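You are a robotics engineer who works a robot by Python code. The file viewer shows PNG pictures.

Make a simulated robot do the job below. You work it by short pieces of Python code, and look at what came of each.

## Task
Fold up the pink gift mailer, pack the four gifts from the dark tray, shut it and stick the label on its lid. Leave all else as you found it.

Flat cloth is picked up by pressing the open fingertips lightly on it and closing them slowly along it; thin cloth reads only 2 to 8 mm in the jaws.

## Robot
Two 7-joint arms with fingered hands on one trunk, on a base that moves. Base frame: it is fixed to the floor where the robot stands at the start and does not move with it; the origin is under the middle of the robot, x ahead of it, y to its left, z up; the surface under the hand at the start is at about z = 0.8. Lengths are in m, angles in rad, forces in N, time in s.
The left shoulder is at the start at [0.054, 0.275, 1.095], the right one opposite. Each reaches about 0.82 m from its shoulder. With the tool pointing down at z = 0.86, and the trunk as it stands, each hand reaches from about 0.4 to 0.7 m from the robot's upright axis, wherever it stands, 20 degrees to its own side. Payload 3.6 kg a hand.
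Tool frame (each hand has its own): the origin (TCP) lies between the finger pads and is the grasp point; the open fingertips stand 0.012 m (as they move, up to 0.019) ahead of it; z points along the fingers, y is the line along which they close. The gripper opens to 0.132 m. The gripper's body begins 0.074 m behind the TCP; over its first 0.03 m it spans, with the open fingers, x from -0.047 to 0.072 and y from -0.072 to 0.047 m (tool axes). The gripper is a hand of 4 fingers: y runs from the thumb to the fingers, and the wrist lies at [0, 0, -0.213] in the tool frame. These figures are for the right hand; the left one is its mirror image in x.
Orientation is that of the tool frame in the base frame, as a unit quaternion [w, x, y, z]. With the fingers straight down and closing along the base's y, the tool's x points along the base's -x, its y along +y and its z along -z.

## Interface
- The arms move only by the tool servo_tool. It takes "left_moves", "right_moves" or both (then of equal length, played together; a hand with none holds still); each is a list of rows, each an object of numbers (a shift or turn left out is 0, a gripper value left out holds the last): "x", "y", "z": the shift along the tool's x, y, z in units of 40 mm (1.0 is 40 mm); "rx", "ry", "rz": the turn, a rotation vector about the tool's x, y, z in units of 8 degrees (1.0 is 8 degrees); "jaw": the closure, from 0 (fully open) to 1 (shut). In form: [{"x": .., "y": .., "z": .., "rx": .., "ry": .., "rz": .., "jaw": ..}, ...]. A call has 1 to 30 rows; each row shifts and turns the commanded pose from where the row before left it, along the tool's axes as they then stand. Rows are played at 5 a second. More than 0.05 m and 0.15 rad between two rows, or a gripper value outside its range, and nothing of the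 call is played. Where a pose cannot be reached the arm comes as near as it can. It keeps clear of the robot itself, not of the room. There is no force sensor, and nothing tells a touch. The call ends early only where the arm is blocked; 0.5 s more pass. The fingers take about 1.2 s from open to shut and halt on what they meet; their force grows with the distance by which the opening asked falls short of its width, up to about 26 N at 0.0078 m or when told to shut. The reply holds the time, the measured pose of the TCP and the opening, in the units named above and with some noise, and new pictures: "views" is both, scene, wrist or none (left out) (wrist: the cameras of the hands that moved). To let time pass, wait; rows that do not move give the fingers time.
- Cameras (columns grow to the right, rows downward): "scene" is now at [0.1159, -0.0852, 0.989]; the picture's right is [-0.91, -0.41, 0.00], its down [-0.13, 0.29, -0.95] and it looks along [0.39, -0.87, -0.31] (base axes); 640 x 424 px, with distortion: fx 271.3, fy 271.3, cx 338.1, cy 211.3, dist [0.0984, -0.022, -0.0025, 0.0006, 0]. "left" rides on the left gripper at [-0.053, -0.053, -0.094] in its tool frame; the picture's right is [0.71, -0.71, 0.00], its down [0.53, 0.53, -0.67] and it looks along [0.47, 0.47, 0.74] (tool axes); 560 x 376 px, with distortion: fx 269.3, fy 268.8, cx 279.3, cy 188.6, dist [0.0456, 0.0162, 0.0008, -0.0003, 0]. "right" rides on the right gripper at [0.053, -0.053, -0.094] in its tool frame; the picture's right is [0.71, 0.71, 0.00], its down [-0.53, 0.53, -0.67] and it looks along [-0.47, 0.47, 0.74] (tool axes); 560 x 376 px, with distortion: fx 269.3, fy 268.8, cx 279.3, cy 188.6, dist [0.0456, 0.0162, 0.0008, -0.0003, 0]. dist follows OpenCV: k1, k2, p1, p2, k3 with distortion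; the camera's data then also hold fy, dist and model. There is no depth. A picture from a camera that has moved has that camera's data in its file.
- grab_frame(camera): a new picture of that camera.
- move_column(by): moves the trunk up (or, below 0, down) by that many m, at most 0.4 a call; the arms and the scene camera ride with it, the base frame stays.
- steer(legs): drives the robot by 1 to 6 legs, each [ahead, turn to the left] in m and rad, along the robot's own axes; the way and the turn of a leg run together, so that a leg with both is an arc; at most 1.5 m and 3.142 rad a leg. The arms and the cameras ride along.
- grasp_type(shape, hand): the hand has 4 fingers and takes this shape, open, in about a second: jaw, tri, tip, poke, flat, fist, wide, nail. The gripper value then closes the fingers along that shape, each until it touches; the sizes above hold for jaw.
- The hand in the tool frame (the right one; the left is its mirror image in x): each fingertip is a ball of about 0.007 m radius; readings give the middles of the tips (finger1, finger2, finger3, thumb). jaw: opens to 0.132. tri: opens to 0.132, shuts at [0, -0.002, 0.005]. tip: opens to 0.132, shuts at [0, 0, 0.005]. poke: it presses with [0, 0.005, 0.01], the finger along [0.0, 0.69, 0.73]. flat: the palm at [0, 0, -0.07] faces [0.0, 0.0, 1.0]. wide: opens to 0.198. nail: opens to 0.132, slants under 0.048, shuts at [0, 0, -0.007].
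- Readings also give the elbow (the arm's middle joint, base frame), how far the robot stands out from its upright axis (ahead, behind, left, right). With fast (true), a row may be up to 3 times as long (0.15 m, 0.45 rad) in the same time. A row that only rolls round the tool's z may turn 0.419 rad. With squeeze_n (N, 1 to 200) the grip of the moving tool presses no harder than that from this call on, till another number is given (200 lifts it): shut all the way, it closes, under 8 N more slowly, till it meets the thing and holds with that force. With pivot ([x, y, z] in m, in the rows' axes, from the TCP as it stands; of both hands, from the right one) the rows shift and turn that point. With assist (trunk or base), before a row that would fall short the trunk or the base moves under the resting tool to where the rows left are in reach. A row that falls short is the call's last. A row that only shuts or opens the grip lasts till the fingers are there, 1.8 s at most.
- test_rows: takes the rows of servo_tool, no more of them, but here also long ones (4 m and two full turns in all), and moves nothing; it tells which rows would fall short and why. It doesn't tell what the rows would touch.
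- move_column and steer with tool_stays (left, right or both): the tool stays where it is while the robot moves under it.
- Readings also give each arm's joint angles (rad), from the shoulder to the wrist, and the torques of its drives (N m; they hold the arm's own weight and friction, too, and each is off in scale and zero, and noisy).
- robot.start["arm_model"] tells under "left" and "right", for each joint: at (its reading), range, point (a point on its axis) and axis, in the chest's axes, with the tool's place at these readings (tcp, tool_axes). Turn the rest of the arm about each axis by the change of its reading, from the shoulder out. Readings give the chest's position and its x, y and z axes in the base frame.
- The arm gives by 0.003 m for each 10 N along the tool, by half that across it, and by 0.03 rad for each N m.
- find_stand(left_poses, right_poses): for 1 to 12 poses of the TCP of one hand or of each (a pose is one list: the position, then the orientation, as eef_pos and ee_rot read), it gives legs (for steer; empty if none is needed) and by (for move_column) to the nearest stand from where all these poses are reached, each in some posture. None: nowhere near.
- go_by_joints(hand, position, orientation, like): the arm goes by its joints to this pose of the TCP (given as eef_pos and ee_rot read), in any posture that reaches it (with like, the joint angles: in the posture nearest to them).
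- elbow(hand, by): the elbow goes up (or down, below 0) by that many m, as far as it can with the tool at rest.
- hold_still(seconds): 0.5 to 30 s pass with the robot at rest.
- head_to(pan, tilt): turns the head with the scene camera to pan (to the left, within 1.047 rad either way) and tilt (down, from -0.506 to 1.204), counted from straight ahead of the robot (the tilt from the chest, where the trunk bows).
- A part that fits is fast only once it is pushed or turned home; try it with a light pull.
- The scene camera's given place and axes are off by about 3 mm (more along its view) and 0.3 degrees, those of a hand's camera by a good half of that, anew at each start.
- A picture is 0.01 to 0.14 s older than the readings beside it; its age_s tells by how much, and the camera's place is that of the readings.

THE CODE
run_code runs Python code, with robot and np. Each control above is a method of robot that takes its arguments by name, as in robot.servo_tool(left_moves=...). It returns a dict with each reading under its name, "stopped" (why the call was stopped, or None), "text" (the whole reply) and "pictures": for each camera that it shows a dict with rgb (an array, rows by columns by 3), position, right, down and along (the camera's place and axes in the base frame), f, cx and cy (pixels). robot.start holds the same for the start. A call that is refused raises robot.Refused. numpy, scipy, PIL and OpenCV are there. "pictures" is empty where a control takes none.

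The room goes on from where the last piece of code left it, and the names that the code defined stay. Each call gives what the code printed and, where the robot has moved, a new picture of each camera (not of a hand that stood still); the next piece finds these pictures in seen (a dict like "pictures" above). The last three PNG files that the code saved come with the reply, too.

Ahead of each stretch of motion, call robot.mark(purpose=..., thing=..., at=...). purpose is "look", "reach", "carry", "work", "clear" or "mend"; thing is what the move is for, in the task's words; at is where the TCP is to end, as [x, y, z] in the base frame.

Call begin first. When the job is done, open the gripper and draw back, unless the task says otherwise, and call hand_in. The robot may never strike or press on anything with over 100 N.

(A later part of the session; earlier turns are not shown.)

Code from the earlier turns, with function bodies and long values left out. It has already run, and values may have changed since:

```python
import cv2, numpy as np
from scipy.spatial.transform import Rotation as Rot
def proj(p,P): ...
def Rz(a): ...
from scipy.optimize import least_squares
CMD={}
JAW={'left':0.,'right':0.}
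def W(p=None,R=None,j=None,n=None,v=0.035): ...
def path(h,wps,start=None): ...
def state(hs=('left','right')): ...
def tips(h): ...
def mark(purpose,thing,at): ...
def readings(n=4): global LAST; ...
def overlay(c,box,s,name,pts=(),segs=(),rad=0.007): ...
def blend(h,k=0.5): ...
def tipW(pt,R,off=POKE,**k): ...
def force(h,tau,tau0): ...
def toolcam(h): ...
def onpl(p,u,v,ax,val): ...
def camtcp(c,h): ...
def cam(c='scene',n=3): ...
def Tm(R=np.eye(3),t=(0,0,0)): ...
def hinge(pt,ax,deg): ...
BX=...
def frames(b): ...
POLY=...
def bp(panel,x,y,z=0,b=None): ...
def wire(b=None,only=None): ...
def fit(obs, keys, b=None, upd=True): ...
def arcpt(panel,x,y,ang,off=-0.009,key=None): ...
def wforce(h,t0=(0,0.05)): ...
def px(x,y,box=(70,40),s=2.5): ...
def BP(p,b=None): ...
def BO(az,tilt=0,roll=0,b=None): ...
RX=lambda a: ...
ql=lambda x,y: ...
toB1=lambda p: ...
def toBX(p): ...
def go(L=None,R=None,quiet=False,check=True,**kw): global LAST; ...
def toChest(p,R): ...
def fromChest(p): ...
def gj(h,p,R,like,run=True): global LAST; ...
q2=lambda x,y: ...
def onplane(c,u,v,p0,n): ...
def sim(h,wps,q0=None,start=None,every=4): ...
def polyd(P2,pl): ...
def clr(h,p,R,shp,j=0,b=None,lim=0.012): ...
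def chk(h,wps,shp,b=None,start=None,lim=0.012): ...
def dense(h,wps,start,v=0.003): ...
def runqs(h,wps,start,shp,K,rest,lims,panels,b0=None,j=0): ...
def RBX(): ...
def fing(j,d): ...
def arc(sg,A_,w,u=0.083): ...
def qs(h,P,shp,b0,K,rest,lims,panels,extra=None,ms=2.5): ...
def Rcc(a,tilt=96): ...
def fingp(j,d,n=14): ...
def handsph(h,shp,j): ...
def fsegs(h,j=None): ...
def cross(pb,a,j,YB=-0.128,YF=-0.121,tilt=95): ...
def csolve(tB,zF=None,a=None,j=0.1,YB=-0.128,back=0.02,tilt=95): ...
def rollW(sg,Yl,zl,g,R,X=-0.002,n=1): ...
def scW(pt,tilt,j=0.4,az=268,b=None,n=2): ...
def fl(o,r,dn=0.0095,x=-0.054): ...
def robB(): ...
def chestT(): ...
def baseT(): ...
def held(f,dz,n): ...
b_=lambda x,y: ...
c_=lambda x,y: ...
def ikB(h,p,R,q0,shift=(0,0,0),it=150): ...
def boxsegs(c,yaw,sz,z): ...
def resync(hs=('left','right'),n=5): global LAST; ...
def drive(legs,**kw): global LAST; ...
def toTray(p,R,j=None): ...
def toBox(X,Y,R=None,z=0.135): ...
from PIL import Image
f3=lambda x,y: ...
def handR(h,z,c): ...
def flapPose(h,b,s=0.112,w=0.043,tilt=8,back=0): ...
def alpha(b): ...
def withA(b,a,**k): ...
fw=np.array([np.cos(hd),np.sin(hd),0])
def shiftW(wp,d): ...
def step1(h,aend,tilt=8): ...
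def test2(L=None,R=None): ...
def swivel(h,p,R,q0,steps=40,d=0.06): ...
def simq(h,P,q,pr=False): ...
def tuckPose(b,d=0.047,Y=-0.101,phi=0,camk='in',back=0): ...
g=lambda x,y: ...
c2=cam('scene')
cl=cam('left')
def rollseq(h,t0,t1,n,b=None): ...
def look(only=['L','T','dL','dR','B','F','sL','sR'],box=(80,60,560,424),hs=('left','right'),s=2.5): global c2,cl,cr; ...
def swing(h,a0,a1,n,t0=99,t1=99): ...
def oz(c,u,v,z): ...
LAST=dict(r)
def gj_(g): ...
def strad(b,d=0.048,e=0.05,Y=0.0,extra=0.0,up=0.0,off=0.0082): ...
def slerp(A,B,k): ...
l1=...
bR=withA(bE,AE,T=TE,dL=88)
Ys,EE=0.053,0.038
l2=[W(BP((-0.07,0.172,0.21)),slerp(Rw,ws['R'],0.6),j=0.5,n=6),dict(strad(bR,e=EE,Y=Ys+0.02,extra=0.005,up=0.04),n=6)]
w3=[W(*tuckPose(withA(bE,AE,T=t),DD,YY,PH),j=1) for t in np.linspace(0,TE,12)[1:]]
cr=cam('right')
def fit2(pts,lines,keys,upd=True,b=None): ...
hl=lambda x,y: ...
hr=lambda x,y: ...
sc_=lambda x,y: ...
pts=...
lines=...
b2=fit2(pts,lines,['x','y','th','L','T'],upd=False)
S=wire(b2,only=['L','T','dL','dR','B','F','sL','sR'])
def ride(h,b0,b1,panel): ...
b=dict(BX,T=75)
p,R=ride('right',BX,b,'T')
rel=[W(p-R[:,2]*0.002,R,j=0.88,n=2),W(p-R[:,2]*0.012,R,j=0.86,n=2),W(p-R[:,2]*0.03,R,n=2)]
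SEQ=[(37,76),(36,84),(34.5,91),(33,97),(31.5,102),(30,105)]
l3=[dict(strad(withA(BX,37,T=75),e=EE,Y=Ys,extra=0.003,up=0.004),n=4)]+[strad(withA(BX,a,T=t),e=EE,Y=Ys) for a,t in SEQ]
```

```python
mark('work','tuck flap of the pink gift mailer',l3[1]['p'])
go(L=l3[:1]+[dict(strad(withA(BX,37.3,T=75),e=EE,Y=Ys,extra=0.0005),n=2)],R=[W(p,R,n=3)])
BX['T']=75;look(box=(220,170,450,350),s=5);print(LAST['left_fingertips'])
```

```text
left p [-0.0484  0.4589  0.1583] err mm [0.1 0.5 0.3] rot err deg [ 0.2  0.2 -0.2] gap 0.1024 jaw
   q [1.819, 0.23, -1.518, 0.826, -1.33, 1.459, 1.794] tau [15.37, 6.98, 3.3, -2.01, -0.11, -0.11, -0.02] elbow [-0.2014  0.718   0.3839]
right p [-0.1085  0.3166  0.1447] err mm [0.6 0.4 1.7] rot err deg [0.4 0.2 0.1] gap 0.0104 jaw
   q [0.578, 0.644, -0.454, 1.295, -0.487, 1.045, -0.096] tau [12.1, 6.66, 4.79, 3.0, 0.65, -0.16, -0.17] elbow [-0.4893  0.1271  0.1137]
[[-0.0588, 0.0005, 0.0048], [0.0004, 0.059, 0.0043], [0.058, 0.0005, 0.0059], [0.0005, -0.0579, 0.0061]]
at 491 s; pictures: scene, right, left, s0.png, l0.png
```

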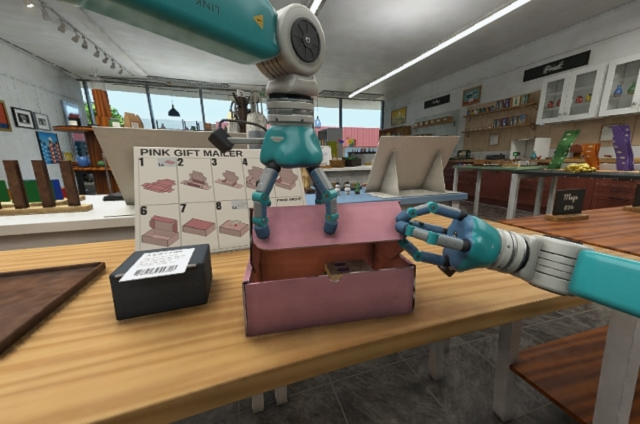

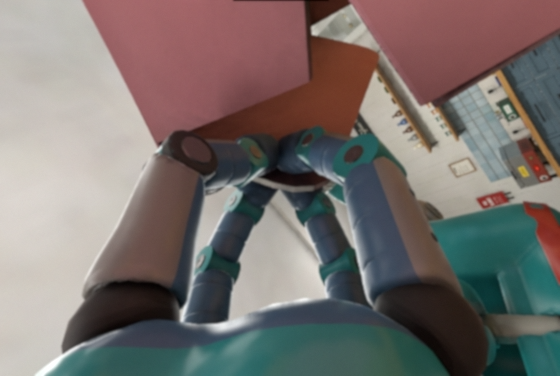

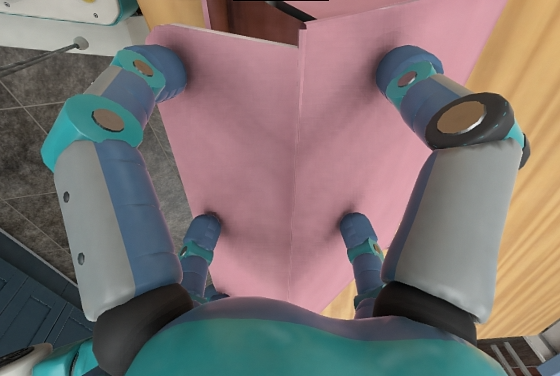

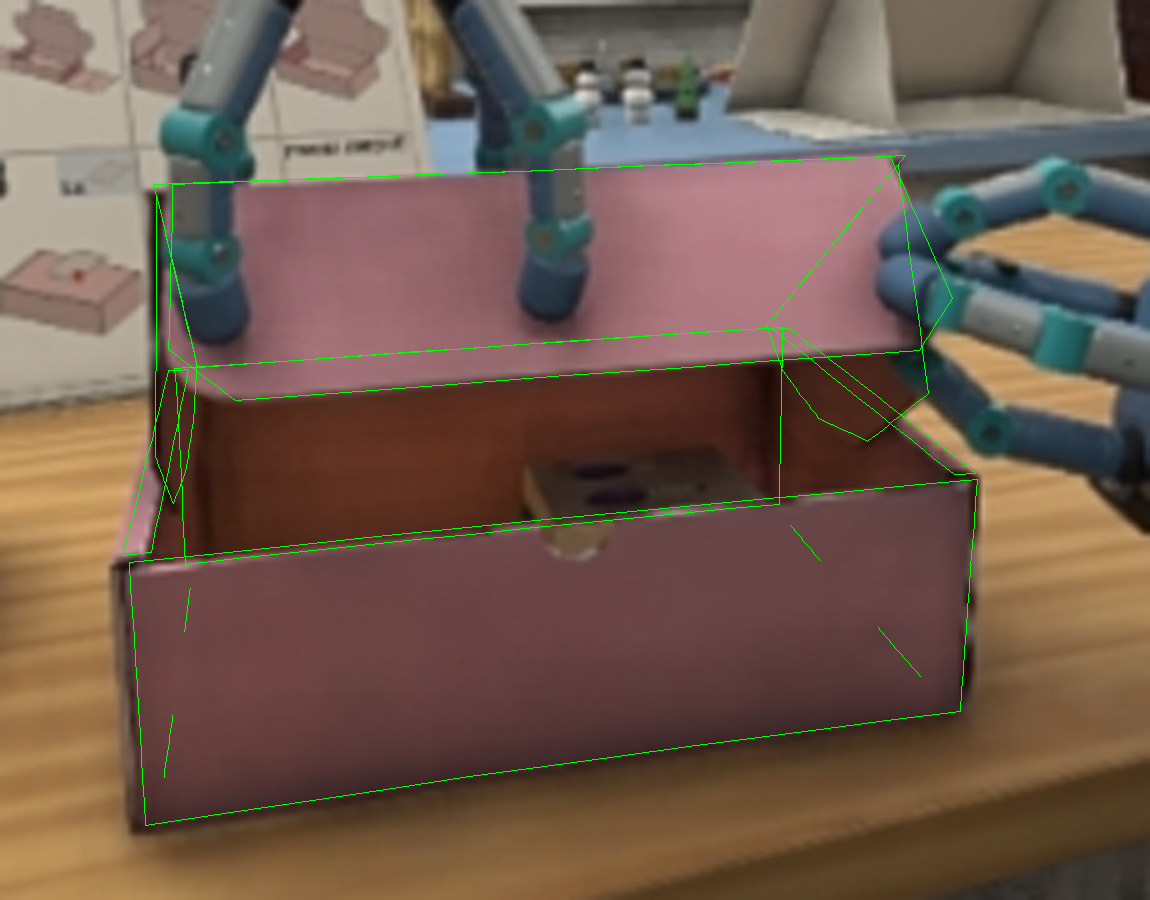

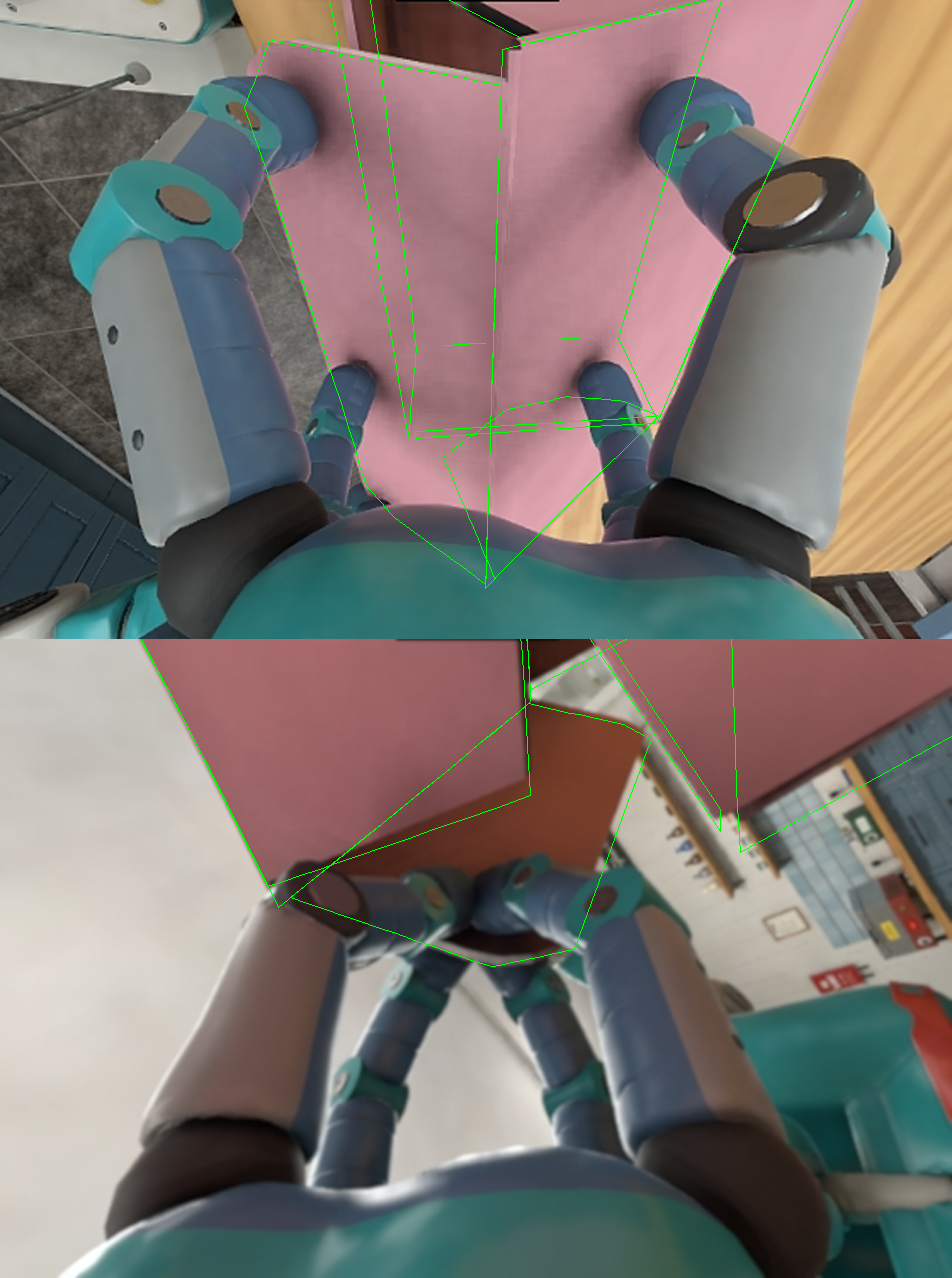

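```python
p,R=CMD['right']
rel=[W(p-R[:,2]*0.002,R,j=0.88,n=2),W(p-R[:,2]*0.012,R,j=0.86,n=2),W(p-R[:,2]*0.035+[0,0,0.004],R,n=2),W(p-R[:,2]*0.075+[0,0,0.03],R,j=0.7,n=4)]
chk('right',rel,'jaw',lim=0.006)
SEQ=[(37,77),(36.3,82),(35.5,87),(34.6,92),(33.7,96),(33,99)]
l3=[strad(withA(BX,a,T=t),e=EE,Y=Ys) for a,t in SEQ]
go(L=[W(n=6)]+l3,R=rel)
BX.update(withA(BX,33,T=99));look(box=(220,170,450,350),s=5);print(LAST['left_fingertips'],JAW)
```

```text
right 0 [-0.081 -0.098  0.143] {'T': ('thtip', -3)}
right 1 [-0.082 -0.099  0.142] {'T': ('thtip', -1), 'dR': ('th', 5)}
right 2 [-0.083 -0.104  0.141] {'T': ('thtip', -1)}
right 3 [-0.084 -0.109  0.14 ] {'T': ('thtip', 0)}
right 4 [-0.087 -0.119  0.139] {'T': ('f1tip', 3)}
left p [-0.0474  0.4583  0.1413] err mm [ 0.7 -0.1  0.5] rot err deg [ 0.3  0.5 -0.2] gap 0.0872 jaw
   q [1.874, 0.347, -1.67, 1.253, -1.583, 1.196, 2.173] tau [14.28, 6.19, 4.16, -3.23, -0.18, 0.05, -0.08] elbow [-0.192   0.7453  0.4052]
right p [-0.1397  0.2512  0.1571] err mm [1.1 0.5 2.4] rot err deg [ 0.5  0.  -0. ] gap 0.0399 jaw
   q [0.515, 0.771, -0.377, 1.309, -0.426, 1.157, -0.072] tau [11.26, 7.48, 4.86, 2.41, 0.69, 0.08, -0.08] elbow [-0.5168  0.0952  0.1235]
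[[-0.0495, -0.0004, 0.005], [0.0, 0.0561, 0.0047], [0.0503, -0.0006, 0.005], [0.0002, -0.0498, 0.0051]] {'left': 0.329376816123202, 'right': 0.7}
at 494 s; pictures: scene, right, left, s0.png, l0.png
```

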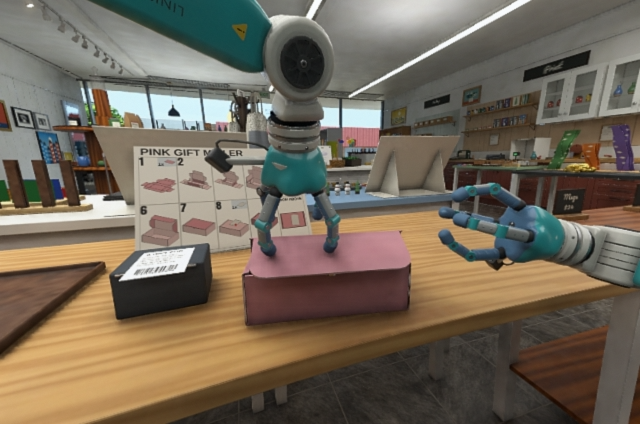

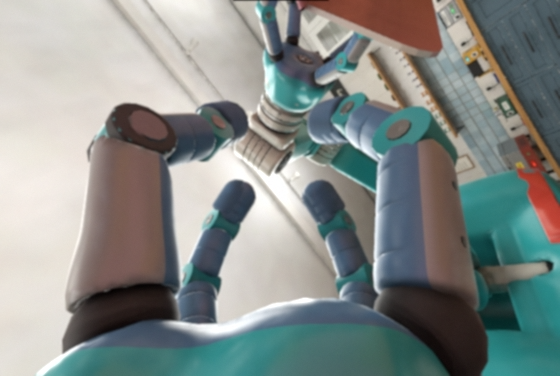

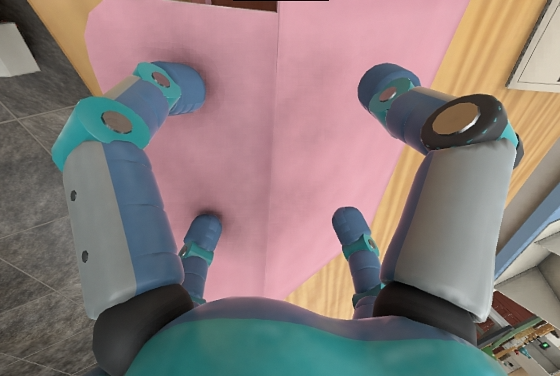

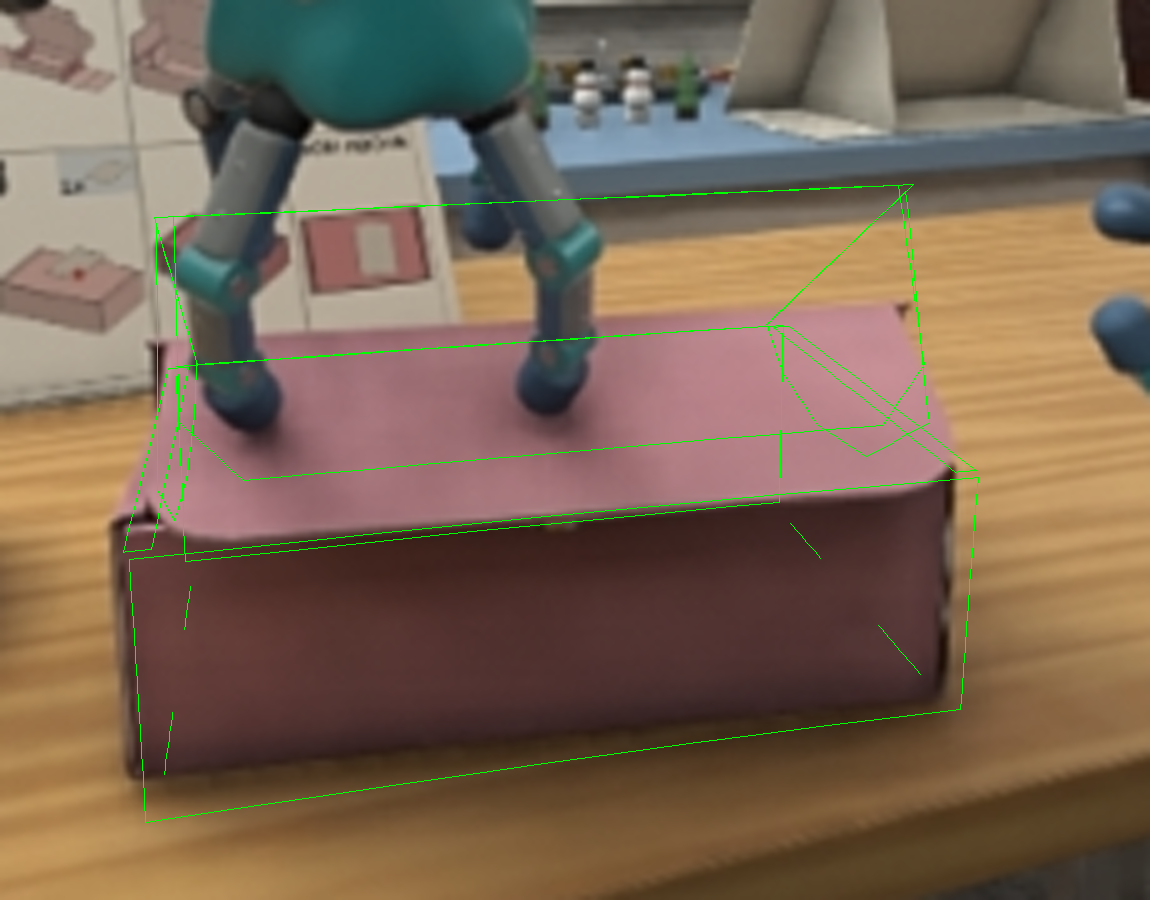

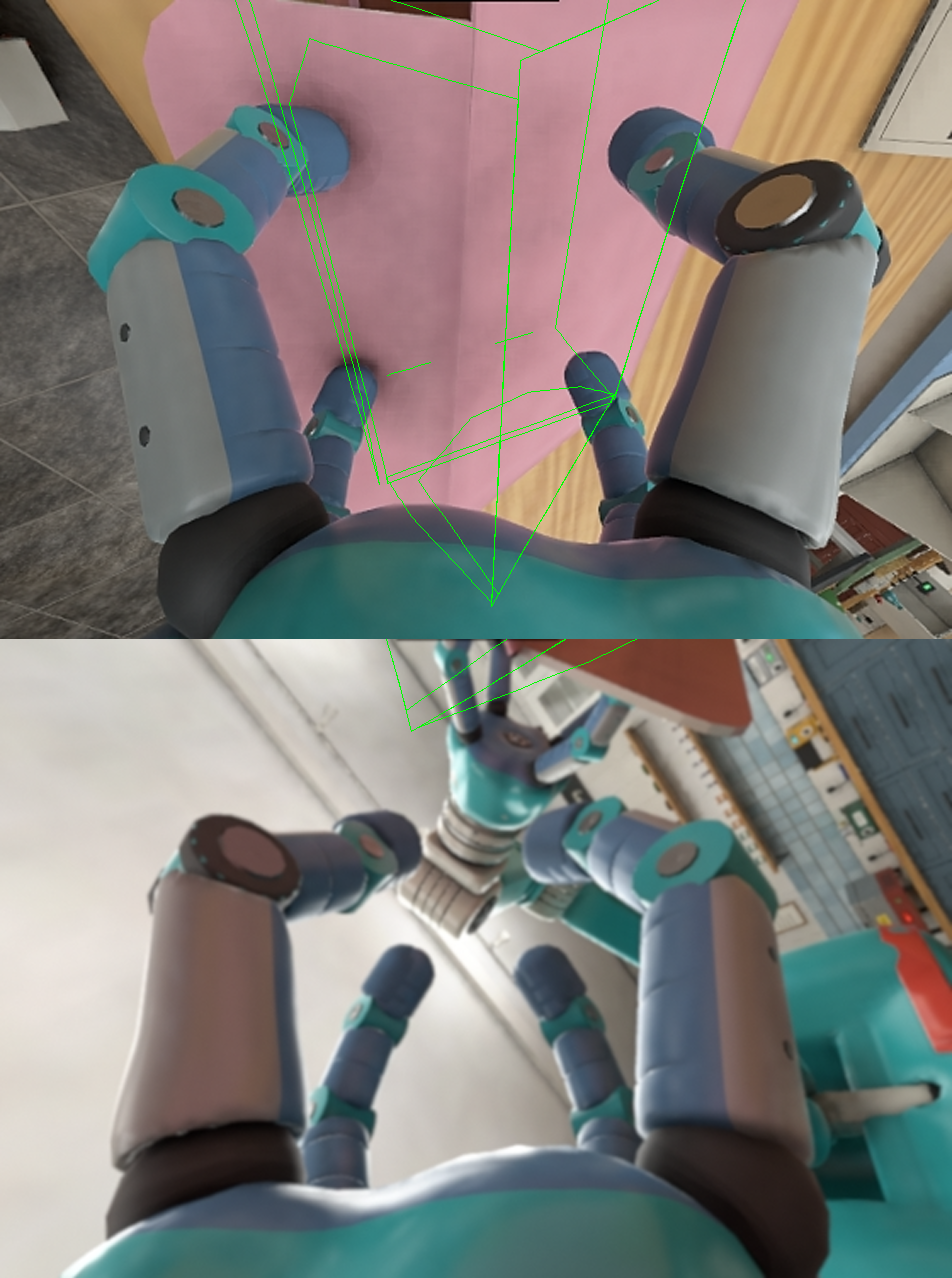

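```python
s5=lambda x,y:px(x,y,(220,170),5)
pts=[(c2,*s5(152,343),'L',0.31,0.113),(c2,*s5(912,304),'L',0.31,-0.113),(c2,*s5(122,527),'F',-0.157,0.121),(c2,*s5(138,776),'F',-0.079,0.121),(c2,*s5(935,697),'F',-0.079,-0.121),(cl,*hl(471,20),'T',0.31,0.108)]
lines=[(cl,*hl(146,80),'T',(0.383,-0.092),(0.383,0.092)),(cl,*hl(163,155),'T',(0.383,-0.092),(0.383,0.092)),
(cl,*hl(790,20),'L',(0.157,-0.113),(0.157,0.113)),(cl,*hl(500,490),'L',(0.157,-0.113),(0.157,0.113)) if False else (cl,*hl(740,130),'L',(0.157,-0.113),(0.157,0.113)),
(cl,*hl(452,480),'L',(0.31,-0.113),(0.31,0.113)),
(c2,*s5(300,537),'T',(0.383,-0.092),(0.383,0.092)),(c2,*s5(850,498),'T',(0.383,-0.092),(0.383,0.092))]
b2=fit2(pts,lines,['x','y','th','L','T'],upd=False,b=withA(BX,24,T=65))
S=wire(b2,only=['L','T','dL','dR','B','F','sL','sR']);overlay(c2,(220,170,450,350),5,'s0.png',segs=S)
Image.fromarray(np.vstack([overlay(cl,(0,0,560,376),1.7,None,segs=S),overlay(cr,(0,0,560,376),1.7,None,segs=S)])).save('l0.png');print(BX['x'],BX['y'],BX['th'])
T=frames(b2)
for t in tips('left'): print('tuck',(np.linalg.inv(T['T'])@np.r_[t,1])[:3]-[0.31,0,0],'lid',(np.linalg.inv(T['L'])@np.r_[t,1])[:3]-[0.31,0,0])
```

```text
{'x': 0.005, 'y': 0.3946, 'th': -13.8, 'L': 73.3, 'T': 44.4} alpha 17.5 res [-0.  -0.5 -1.1  0.6 -0.1 -1.5  0.1 -1.6 -0.7 -0.6  0.2  0.2  2.8 -4.6  0.7  0.5  0.4 -0.1  0.3]
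-0.012373022440255553 0.3983438045758882 -9.874232740319247
tuck [ 0.0302  0.0827 -0.0127] lid [0.0304 0.0827 0.0121]
tuck [ 0.0309  0.0076 -0.0109] lid [0.0297 0.0076 0.0138]
tuck [-0.0441  0.0165 -0.0047] lid [-0.0282  0.0165 -0.0343]
tuck [-0.0396  0.0866 -0.0069] lid [-0.0234  0.0866 -0.0326]
at 494 s; pictures: s0.png, l0.png
```

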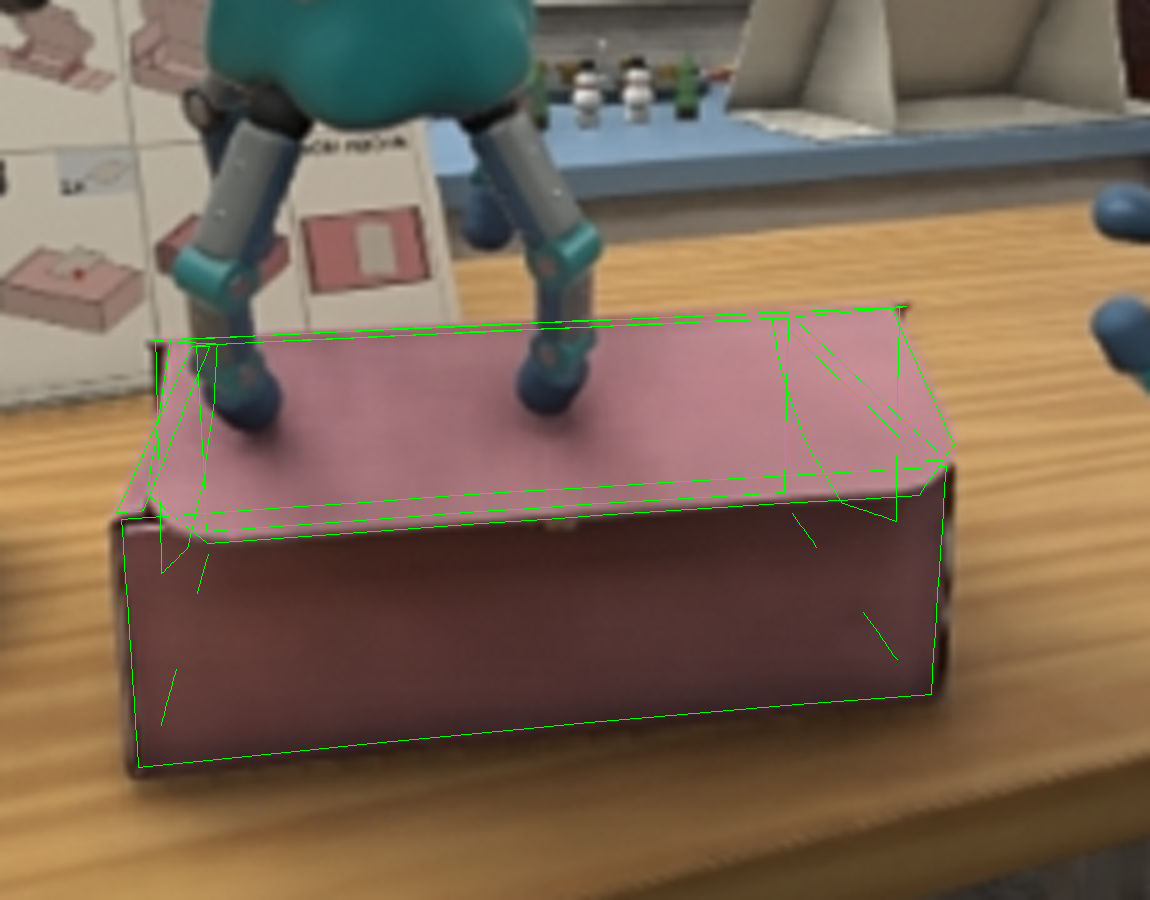

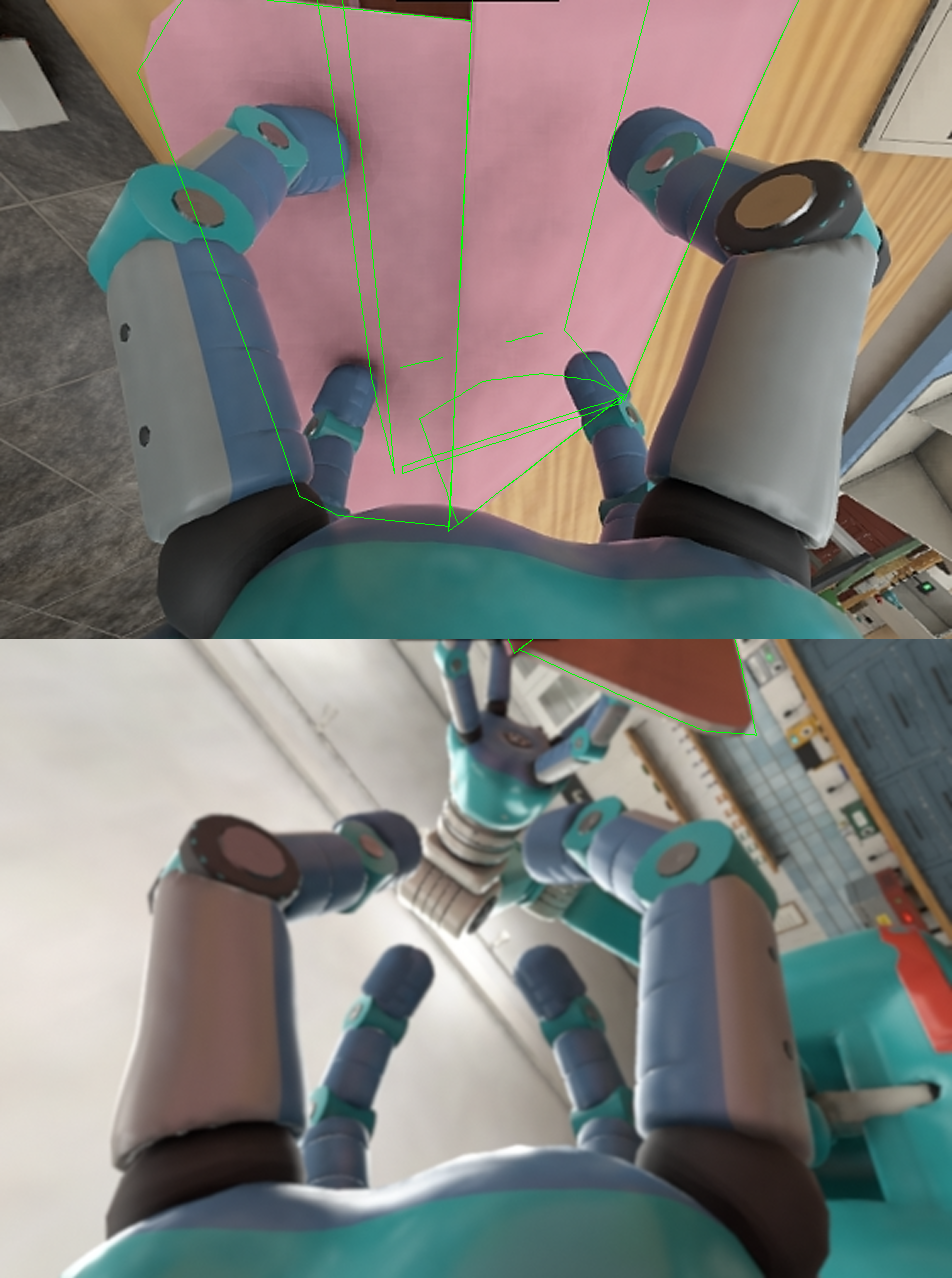

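```python
BX.update(b2)
def frontW(X,z,tilt,Yc=0.03,j=0.0,n=None,b=None):
    g=(0.073-0.066*j-0.012*j*(1-j))*0.7071;t=np.radians(tilt);Rb=Rz(np.radians((b or BX)['th']))
    u=np.array([np.cos(t),0,np.sin(t)]);zz=np.array([np.sin(t),0,-np.cos(t)])
    return W(BP(np.array([X,Yc,z])+g*u-0.005*zz,b),handR('left',Rb@zz,Rb@[0,1,0]),j=j,n=n)
def holdW(z,Yi=-0.1235,lean=12,j=0.05,X=0.0,n=None):
    g=(0.073-0.066*j-0.012*j*(1-j))*0.7071;t=np.radians(lean);Rb=RBX()
    u=np.array([0,-np.cos(t),-np.sin(t)]);zz=np.array([0,np.sin(t),-np.cos(t)])
    return W(BP(np.array([X,Yi,z])+g*u-0.005*zz),handR('right',Rb@zz,Rb@[0,-1,0]),j=j,n=n)
def solveTip(X,z,b=None):
    b=dict(b or BX)
    o=least_squares(lambda v:(toBX(bp('T',0.383,0,0,withA(b,v[0],T=v[1])))-[X,0,z])[[0,2]]*1000,[30,80]);return withA(b,o.x[0],T=o.x[1])
print('tip now',toBX(bp('T',0.383,0)),'hinge',toBX(bp('L',0.157,0)),'Ftop',toBX(bp('F',-0.157,0)))
PUSH=[(-0.141,0.088,30),(-0.125,0.091,33),(-0.11,0.093,35),(-0.095,0.095,37),(-0.085,0.095,38),(-0.078,0.095,38)]
for X,z,t in PUSH:
    w=frontW(X,z,t);b=solveTip(X+0.0075,z+0.004);print(X,'alpha',round(alpha(b),1),'tau',round(b['T'],1),clr('left',w['p'],w['R'],'jaw',0,b,0.02))
h=holdW(0.0885)
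for a,t in [(17,44),(35,104),(10,90),(0,86)]: print(clr('right',h['p'],h['R'],'jaw',0.05,withA(BX,a,T=t),0.012))
lw=[frontW(-0.125,0.125,26,n=5),frontW(-0.148,0.10,30,n=3)]+[frontW(*a) for a in PUSH]+[frontW(-0.078,0.093,t) for t in (30,22,15,10)]+[frontW(-0.115,0.10,-3)]
p,R=CMD['right'];hh=holdW(0.105)
rw=[W(BP((-0.06,-0.20,0.16)),slerp(R,hh['R'],0.55),j=0.3),hh,h]
print(np.degrees(np.linalg.norm(Rot.from_matrix(R.T@hh['R']).as_rotvec())))
chk('right',rw,'jaw')
for d in (0,0.06,0.09):
    print(d);simq('left',path('left',shiftW(lw,-fw*d)),np.array(LAST['left_joint angles']));simq('right',path('right',shiftW(rw,-fw*d)),np.array(LAST['right_joint angles']))
    print(test2(L=shiftW(lw,-fw*d),R=shiftW(rw,-fw*d)))
```

```text
tip now [-0.1309  0.      0.093 ] hinge [ 0.0801 -0.      0.08  ] Ftop [-0.0827  0.      0.0799]
-0.141 alpha 16.0 tau 40.3 {'L': ('f3tip', 12), 'T': ('f1tip', 0)}
-0.125 alpha 23.3 tau 61.9 {'L': ('thtip', 6), 'T': ('f1tip', 0)}
-0.11 alpha 28.2 tau 77.4 {'L': ('thtip', 5), 'T': ('f2tip', 0)}
-0.095 alpha 32.1 tau 90.7 {'F': ('f1tip', 11), 'L': ('f3tip', 7), 'T': ('f2tip', 0)}
-0.085 alpha 33.9 tau 99.1 {'F': ('f2tip', 7), 'L': ('thtip', 10), 'T': ('f2tip', 0)}
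-0.078 alpha 34.9 tau 104.8 {'F': ('f1tip', 7), 'L': ('thtip', 12), 'T': ('f1tip', 0)}
{'L': ('f3tip', 2), 'eFR': ('f2tip', 2), 'eBR': ('f3tip', 2), 'oR': ('f3tip', 0), 'sR': ('f2tip', 0), 'iR': ('f3tip', 3), 'dR': ('f2tip', 1)}
{'L': ('f3', 5), 'eFR': ('f2tip', 2), 'eBR': ('f3tip', 2), 'oR': ('f3tip', 0), 'sR': ('f2tip', 0), 'iR': ('f3tip', 3), 'dR': ('f2tip', -1)}
{'L': ('f3tip', 2), 'eFR': ('f2tip', 2), 'eBR': ('f3tip', 2), 'oR': ('f3tip', 0), 'sR': ('f2tip', 0), 'iR': ('f3tip', 3), 'dR': ('f2tip', 1)}
{'L': ('f3tip', 5), 'eFR': ('f2tip', 2), 'eBR': ('f3tip', 2), 'oR': ('f3tip', 0), 'sR': ('f2tip', 0), 'iR': ('f3tip', 3), 'dR': ('f3tip', 5)}
96.8738428867672
right 11 [-0.01  -0.177  0.11 ] {'L': ('f2tip', 11), 'dR': ('f2tip', 10)}
right 12 [ 0.    -0.172  0.1  ] {'L': ('f2', 6), 'dR': ('f2tip', 1)}
right 13 [ 0.    -0.172  0.083] {'L': ('f3tip', 2), 'eFR': ('f2tip', 2), 'eBR': ('f3tip', 2), 'oR': ('f3tip', 0), 'sR': ('f2tip', 0), 'iR': ('f3tip', 3), 'dR': ('f2tip', 1)}
0
left min [ 1.73 -0.1  -1.79  0.22 -1.9   1.06  1.43] max [ 1.92  0.35 -1.52  1.51 -1.27  1.53  2.45] end [ 1.73 -0.05 -1.52  0.31 -1.27  1.53  1.47] err 0.0062
right min [ 0.54  0.63 -1.36  0.73 -1.3   0.92  0.03] max [ 1.5   1.17 -0.43  1.46 -0.48  1.42  1.17] end [ 1.48  0.63 -1.36  0.73 -1.3   1.4   1.14] err 0.0003
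left hand would fall short: row 19, 20 (row 19: the arm would meet the robot's body; short by 0.016 m and 0.105 rad; no clear post
0.06
left min [ 1.76  0.22 -1.79  0.97 -1.95  1.11  1.85] max [ 1.98  0.39 -1.58  1.73 -1.24  1.4   2.66] end [ 1.76  0.22 -1.58  0.97 -1.24  1.4   1.85] err 0.0003
right min [ 0.51  0.87 -1.32  1.25 -1.37  0.83  0.03] max [ 1.43  1.33 -0.42  1.72 -0.48  1.36  1.41] end [ 1.41  0.87 -1.32  1.25 -1.37  1.33  1.41] err 0.0003
every row is in reach
0.09
left min [ 1.78  0.28 -1.79  1.17 -1.96  1.13  1.97] max [ 2.    0.4  -1.59  1.83 -1.24  1.35  2.76] end [ 1.78  0.28 -1.59  1.17 -1.24  1.35  1.97] err 0.0003
right min [ 0.5   0.87 -1.29  1.42 -1.41  0.79  0.03] max [ 1.39  1.41 -0.41  1.85 -0.47  1.35  1.51] end [ 1.37  0.95 -1.29  1.43 -1.41  1.32  1.51] err 0.0003
every row is in reach
at 494 s; pictures: scene
```

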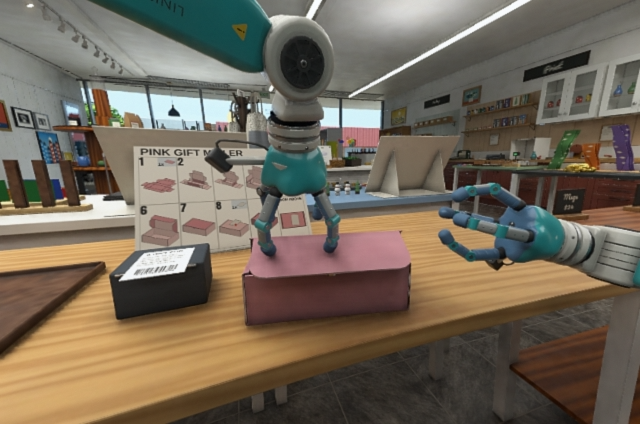

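```python
mark('mend','tuck flap of the pink gift mailer',frontW(-0.148,0.10,35)['p'])
r=robot.steer(legs=[[0.07,0]],tool_stays='both');LAST=dict(r);print(r['stopped']);state()
p,R=CMD['left']
lw=[W(p+[0,0,0.012]+RBX()@[-0.008,-0.003,0],slerp(R,frontW(0,0,35)['R'],0.2),j=0.15,n=3),frontW(-0.135,0.122,30,n=4),frontW(-0.152,0.103,35,n=3)]
chk('left',lw,'jaw',lim=0.008)
p,R=CMD['right'];hh=holdW(0.103,Yi=-0.127)
rw=[W(BP((-0.06,-0.205,0.15)),slerp(R,hh['R'],0.55),j=0.35),hh];chk('right',rw,'jaw',lim=0.008)
go(L=lw,R=rw);look(box=(180,150,500,400),s=4)
```

```text
None
left p [-0.0475  0.4584  0.1421] err mm [0.6 0.1 1.3] rot err deg [ 0.1  0.4 -0.1] gap 0.0878 jaw
   q [1.93, 0.422, -1.674, 1.583, -1.637, 1.216, 2.443] tau [13.3, 6.25, 3.92, -2.92, -0.26, 0.29, -0.01] elbow [-0.1248  0.7479  0.4332]
right p [-0.1399  0.2509  0.1574] err mm [0.9 0.2 2.7] rot err deg [ 0.3 -0.1 -0.1] gap 0.0399 jaw
   q [0.286, 0.859, -0.312, 1.625, -0.407, 1.047, -0.073] tau [9.03, 7.68, 4.81, 2.47, 0.67, 0.11, -0.05] elbow [-0.52    0.0654  0.1164]
left 0 [-0.069  0.048  0.145] {'T': ('f2tip', 6)}
right 12 [-0.    -0.176  0.098] {'dR': ('f2tip', 5)}
left p [-0.0966  0.451   0.1353] err mm [ 0.7  0.5 -1.4] rot err deg [-0.1  0.1 -0.2] gap 0.1322 jaw
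   q [2.002, 0.361, -1.724, 1.84, -1.909, 1.246, 2.796] tau [11.23, 6.39, 3.93, -2.82, -0.25, 0.05, -0.05] elbow [-0.1368  0.7216  0.4449]
right p [-0.0381  0.2246  0.0999] err mm [-1.2  0.8  2.2] rot err deg [ 0.5  0.  -0.2] gap 0.1262 jaw
   q [1.403, 0.913, -1.278, 1.318, -1.375, 1.368, 1.447] tau [15.25, 5.22, 5.54, -0.75, 0.1, -0.17, -0.08] elbow [-0.3226  0.0835  0.3284]
at 500 s; pictures: scene, right, left, s0.png, l0.png
```

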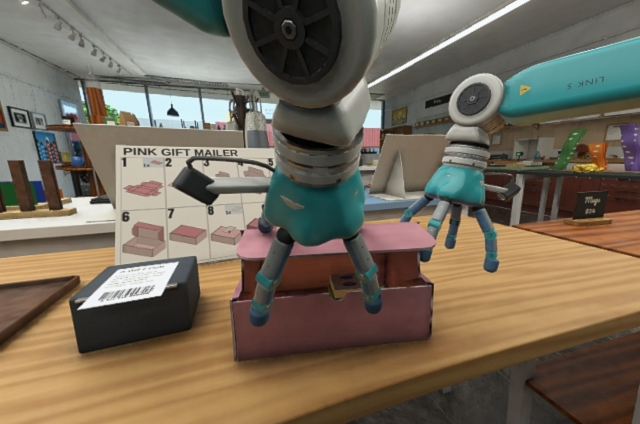

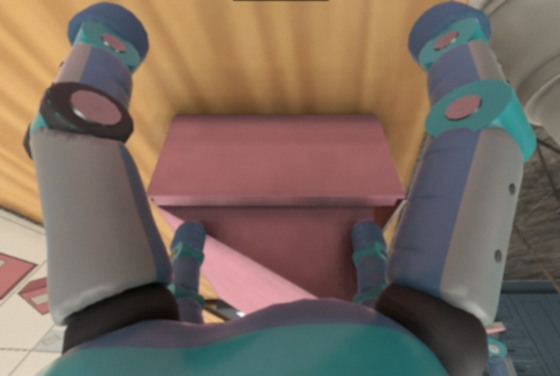

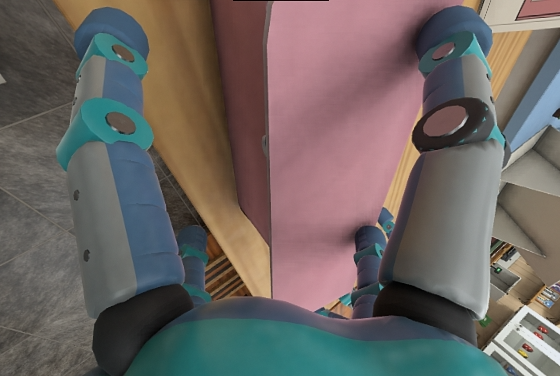

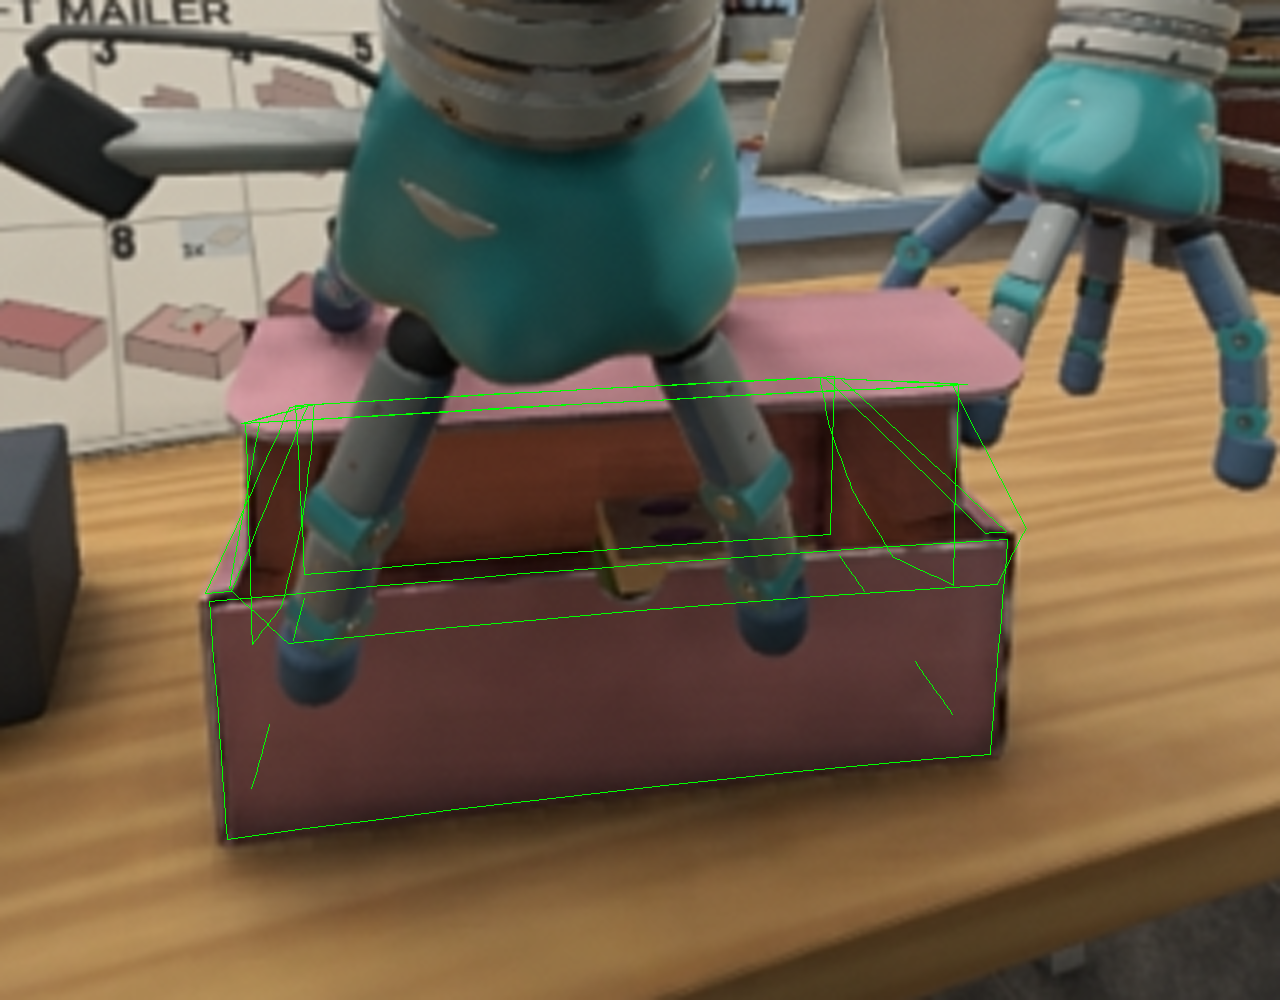

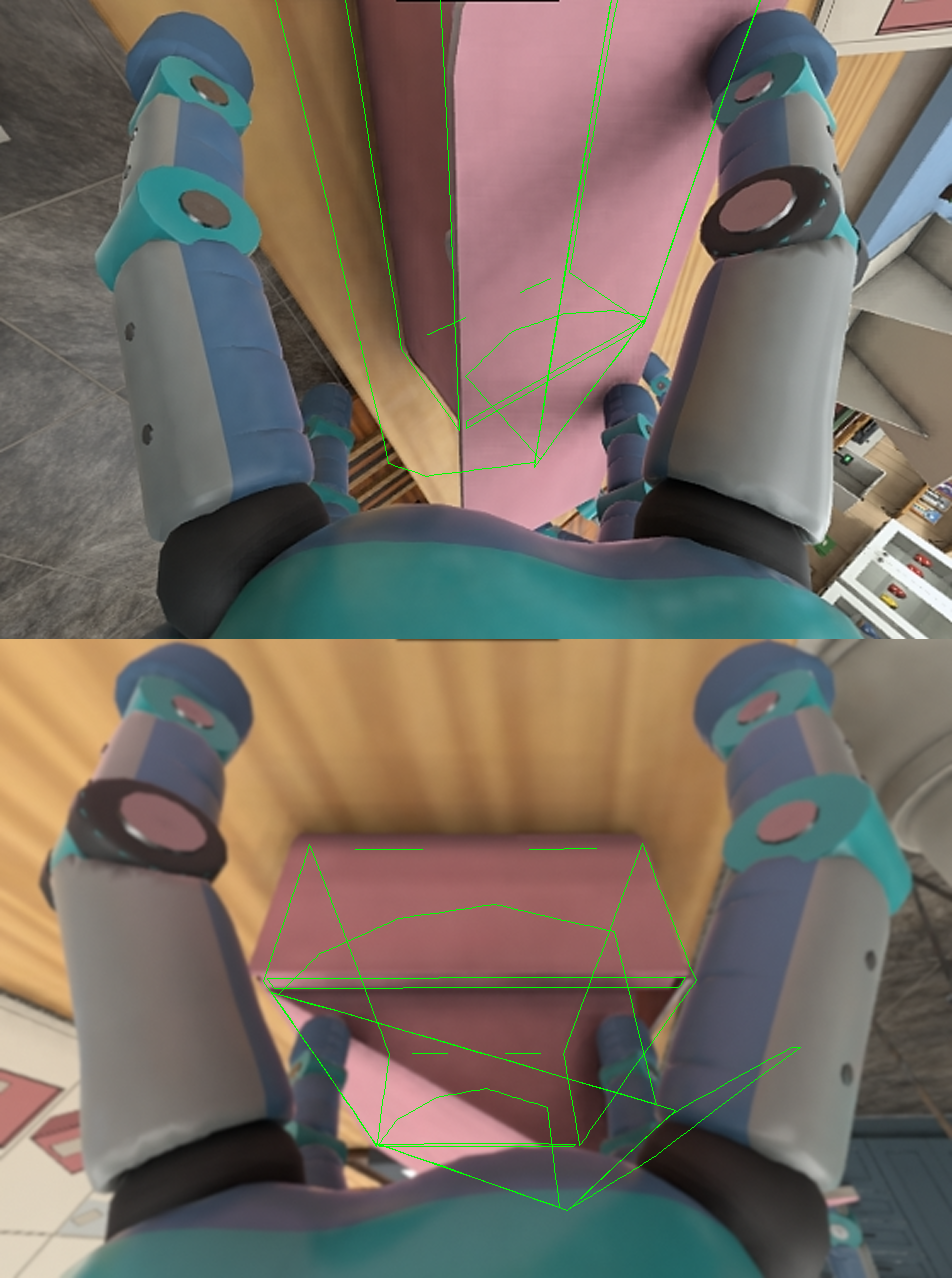

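```python
s4=lambda x,y:px(x,y,(180,150),4)
pts=[(c2,*s4(243,323),'L',0.31,0.113),(c2,*s4(958,290),'L',0.31,-0.113),(c2,*s4(208,603),'F',-0.157,0.121),(c2,*s4(1010,541),'F',-0.157,-0.121),
 (cr,*hr(252,977),'oR',0.081,-0.201),(cr,*hr(690,975),'oR',-0.081,-0.201),(cr,*hr(300,836),'oR',0.081,-0.123),(cr,*hr(641,836),'oR',-0.081,-0.123)]
lines=[(cl,*hl(453,150),'T',(0.383,-0.092),(0.383,0.092)),(cl,*hl(461,480),'T',(0.383,-0.092),(0.383,0.092)),
(c2,*s4(550,421),'T',(0.383,-0.092),(0.383,0.092)),(c2,*s4(900,400),'T',(0.383,-0.092),(0.383,0.092)),
(cr,*hr(400,1066),'L',(0.157,-0.113),(0.31,-0.113)),(cr,*hr(520,1136),'L',(0.157,-0.113),(0.31,-0.113))]
b2=fit2(pts,lines,['x','y','th','L','T'],upd=False,b=withA(BX,30,T=40))
S=wire(b2,only=['L','T','dL','dR','B','F','sL','sR','oR']);overlay(c2,(180,150,500,400),4,'s0.png',segs=S)
Image.fromarray(np.vstack([overlay(cl,(0,0,560,376),1.7,None,segs=S),overlay(cr,(0,0,560,376),1.7,None,segs=S)])).save('l0.png');print(BX['x'],BX['y'],BX['th'])
T=frames(b2)
for t in tips('left'): print('box',toBX(t),'tuck',(np.linalg.inv(T['T'])@np.r_[t,1])[:3]-[0.31,0,0])
for t in tips('right'): print('box',toBX(t))
print('tip',toBX(bp('T',0.383,0,0,b2)),'C',toBX(bp('T',0.31,0,0,b2)))
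print('wall top outer edge',toBX(oz(cr,*hr(470,977),0.081)),'inner',toBX(oz(cr,*hr(470,990),0.081)))
```

```text
{'x': 0.0076, 'y': 0.3925, 'th': -14.4, 'L': 61.1, 'T': 39.4} alpha 29.7 res [ 1.5 -3.3 -0.9 -1.3  1.8 -2.4 -0.8 -1.1 -0.1 -1.1 -0.3  1.2 -0.6  0.4  2.1  1.8  0.8  0.5 -1.4 -0.5 -0.1  0.2]
0.004951856213355836 0.39462116330178637 -13.774504586325964
box [-0.1513  0.0826  0.1017] tuck [0.1102 0.0823 0.0361]
box [-0.1517 -0.0205  0.1013] tuck [ 0.1095 -0.0208  0.0367]
box [-0.0668 -0.0207  0.1601] tuck [ 0.0159 -0.0201 -0.0071]
box [-0.0666  0.0826  0.1603] tuck [ 0.0169  0.0832 -0.0074]
box [-0.0503 -0.2229  0.0847]
box [-0.0499 -0.1268  0.1045]
box [ 0.0486 -0.1255  0.1049]
box [ 0.0484 -0.2221  0.0837]
tip [-0.1216 -0.0001  0.1436] C [-0.0497 -0.0009  0.1558]
wall top outer edge [ 0.0023 -0.1251  0.081 ] inner [ 0.0024 -0.116   0.081 ]
at 500 s; pictures: s0.png, l0.png
```

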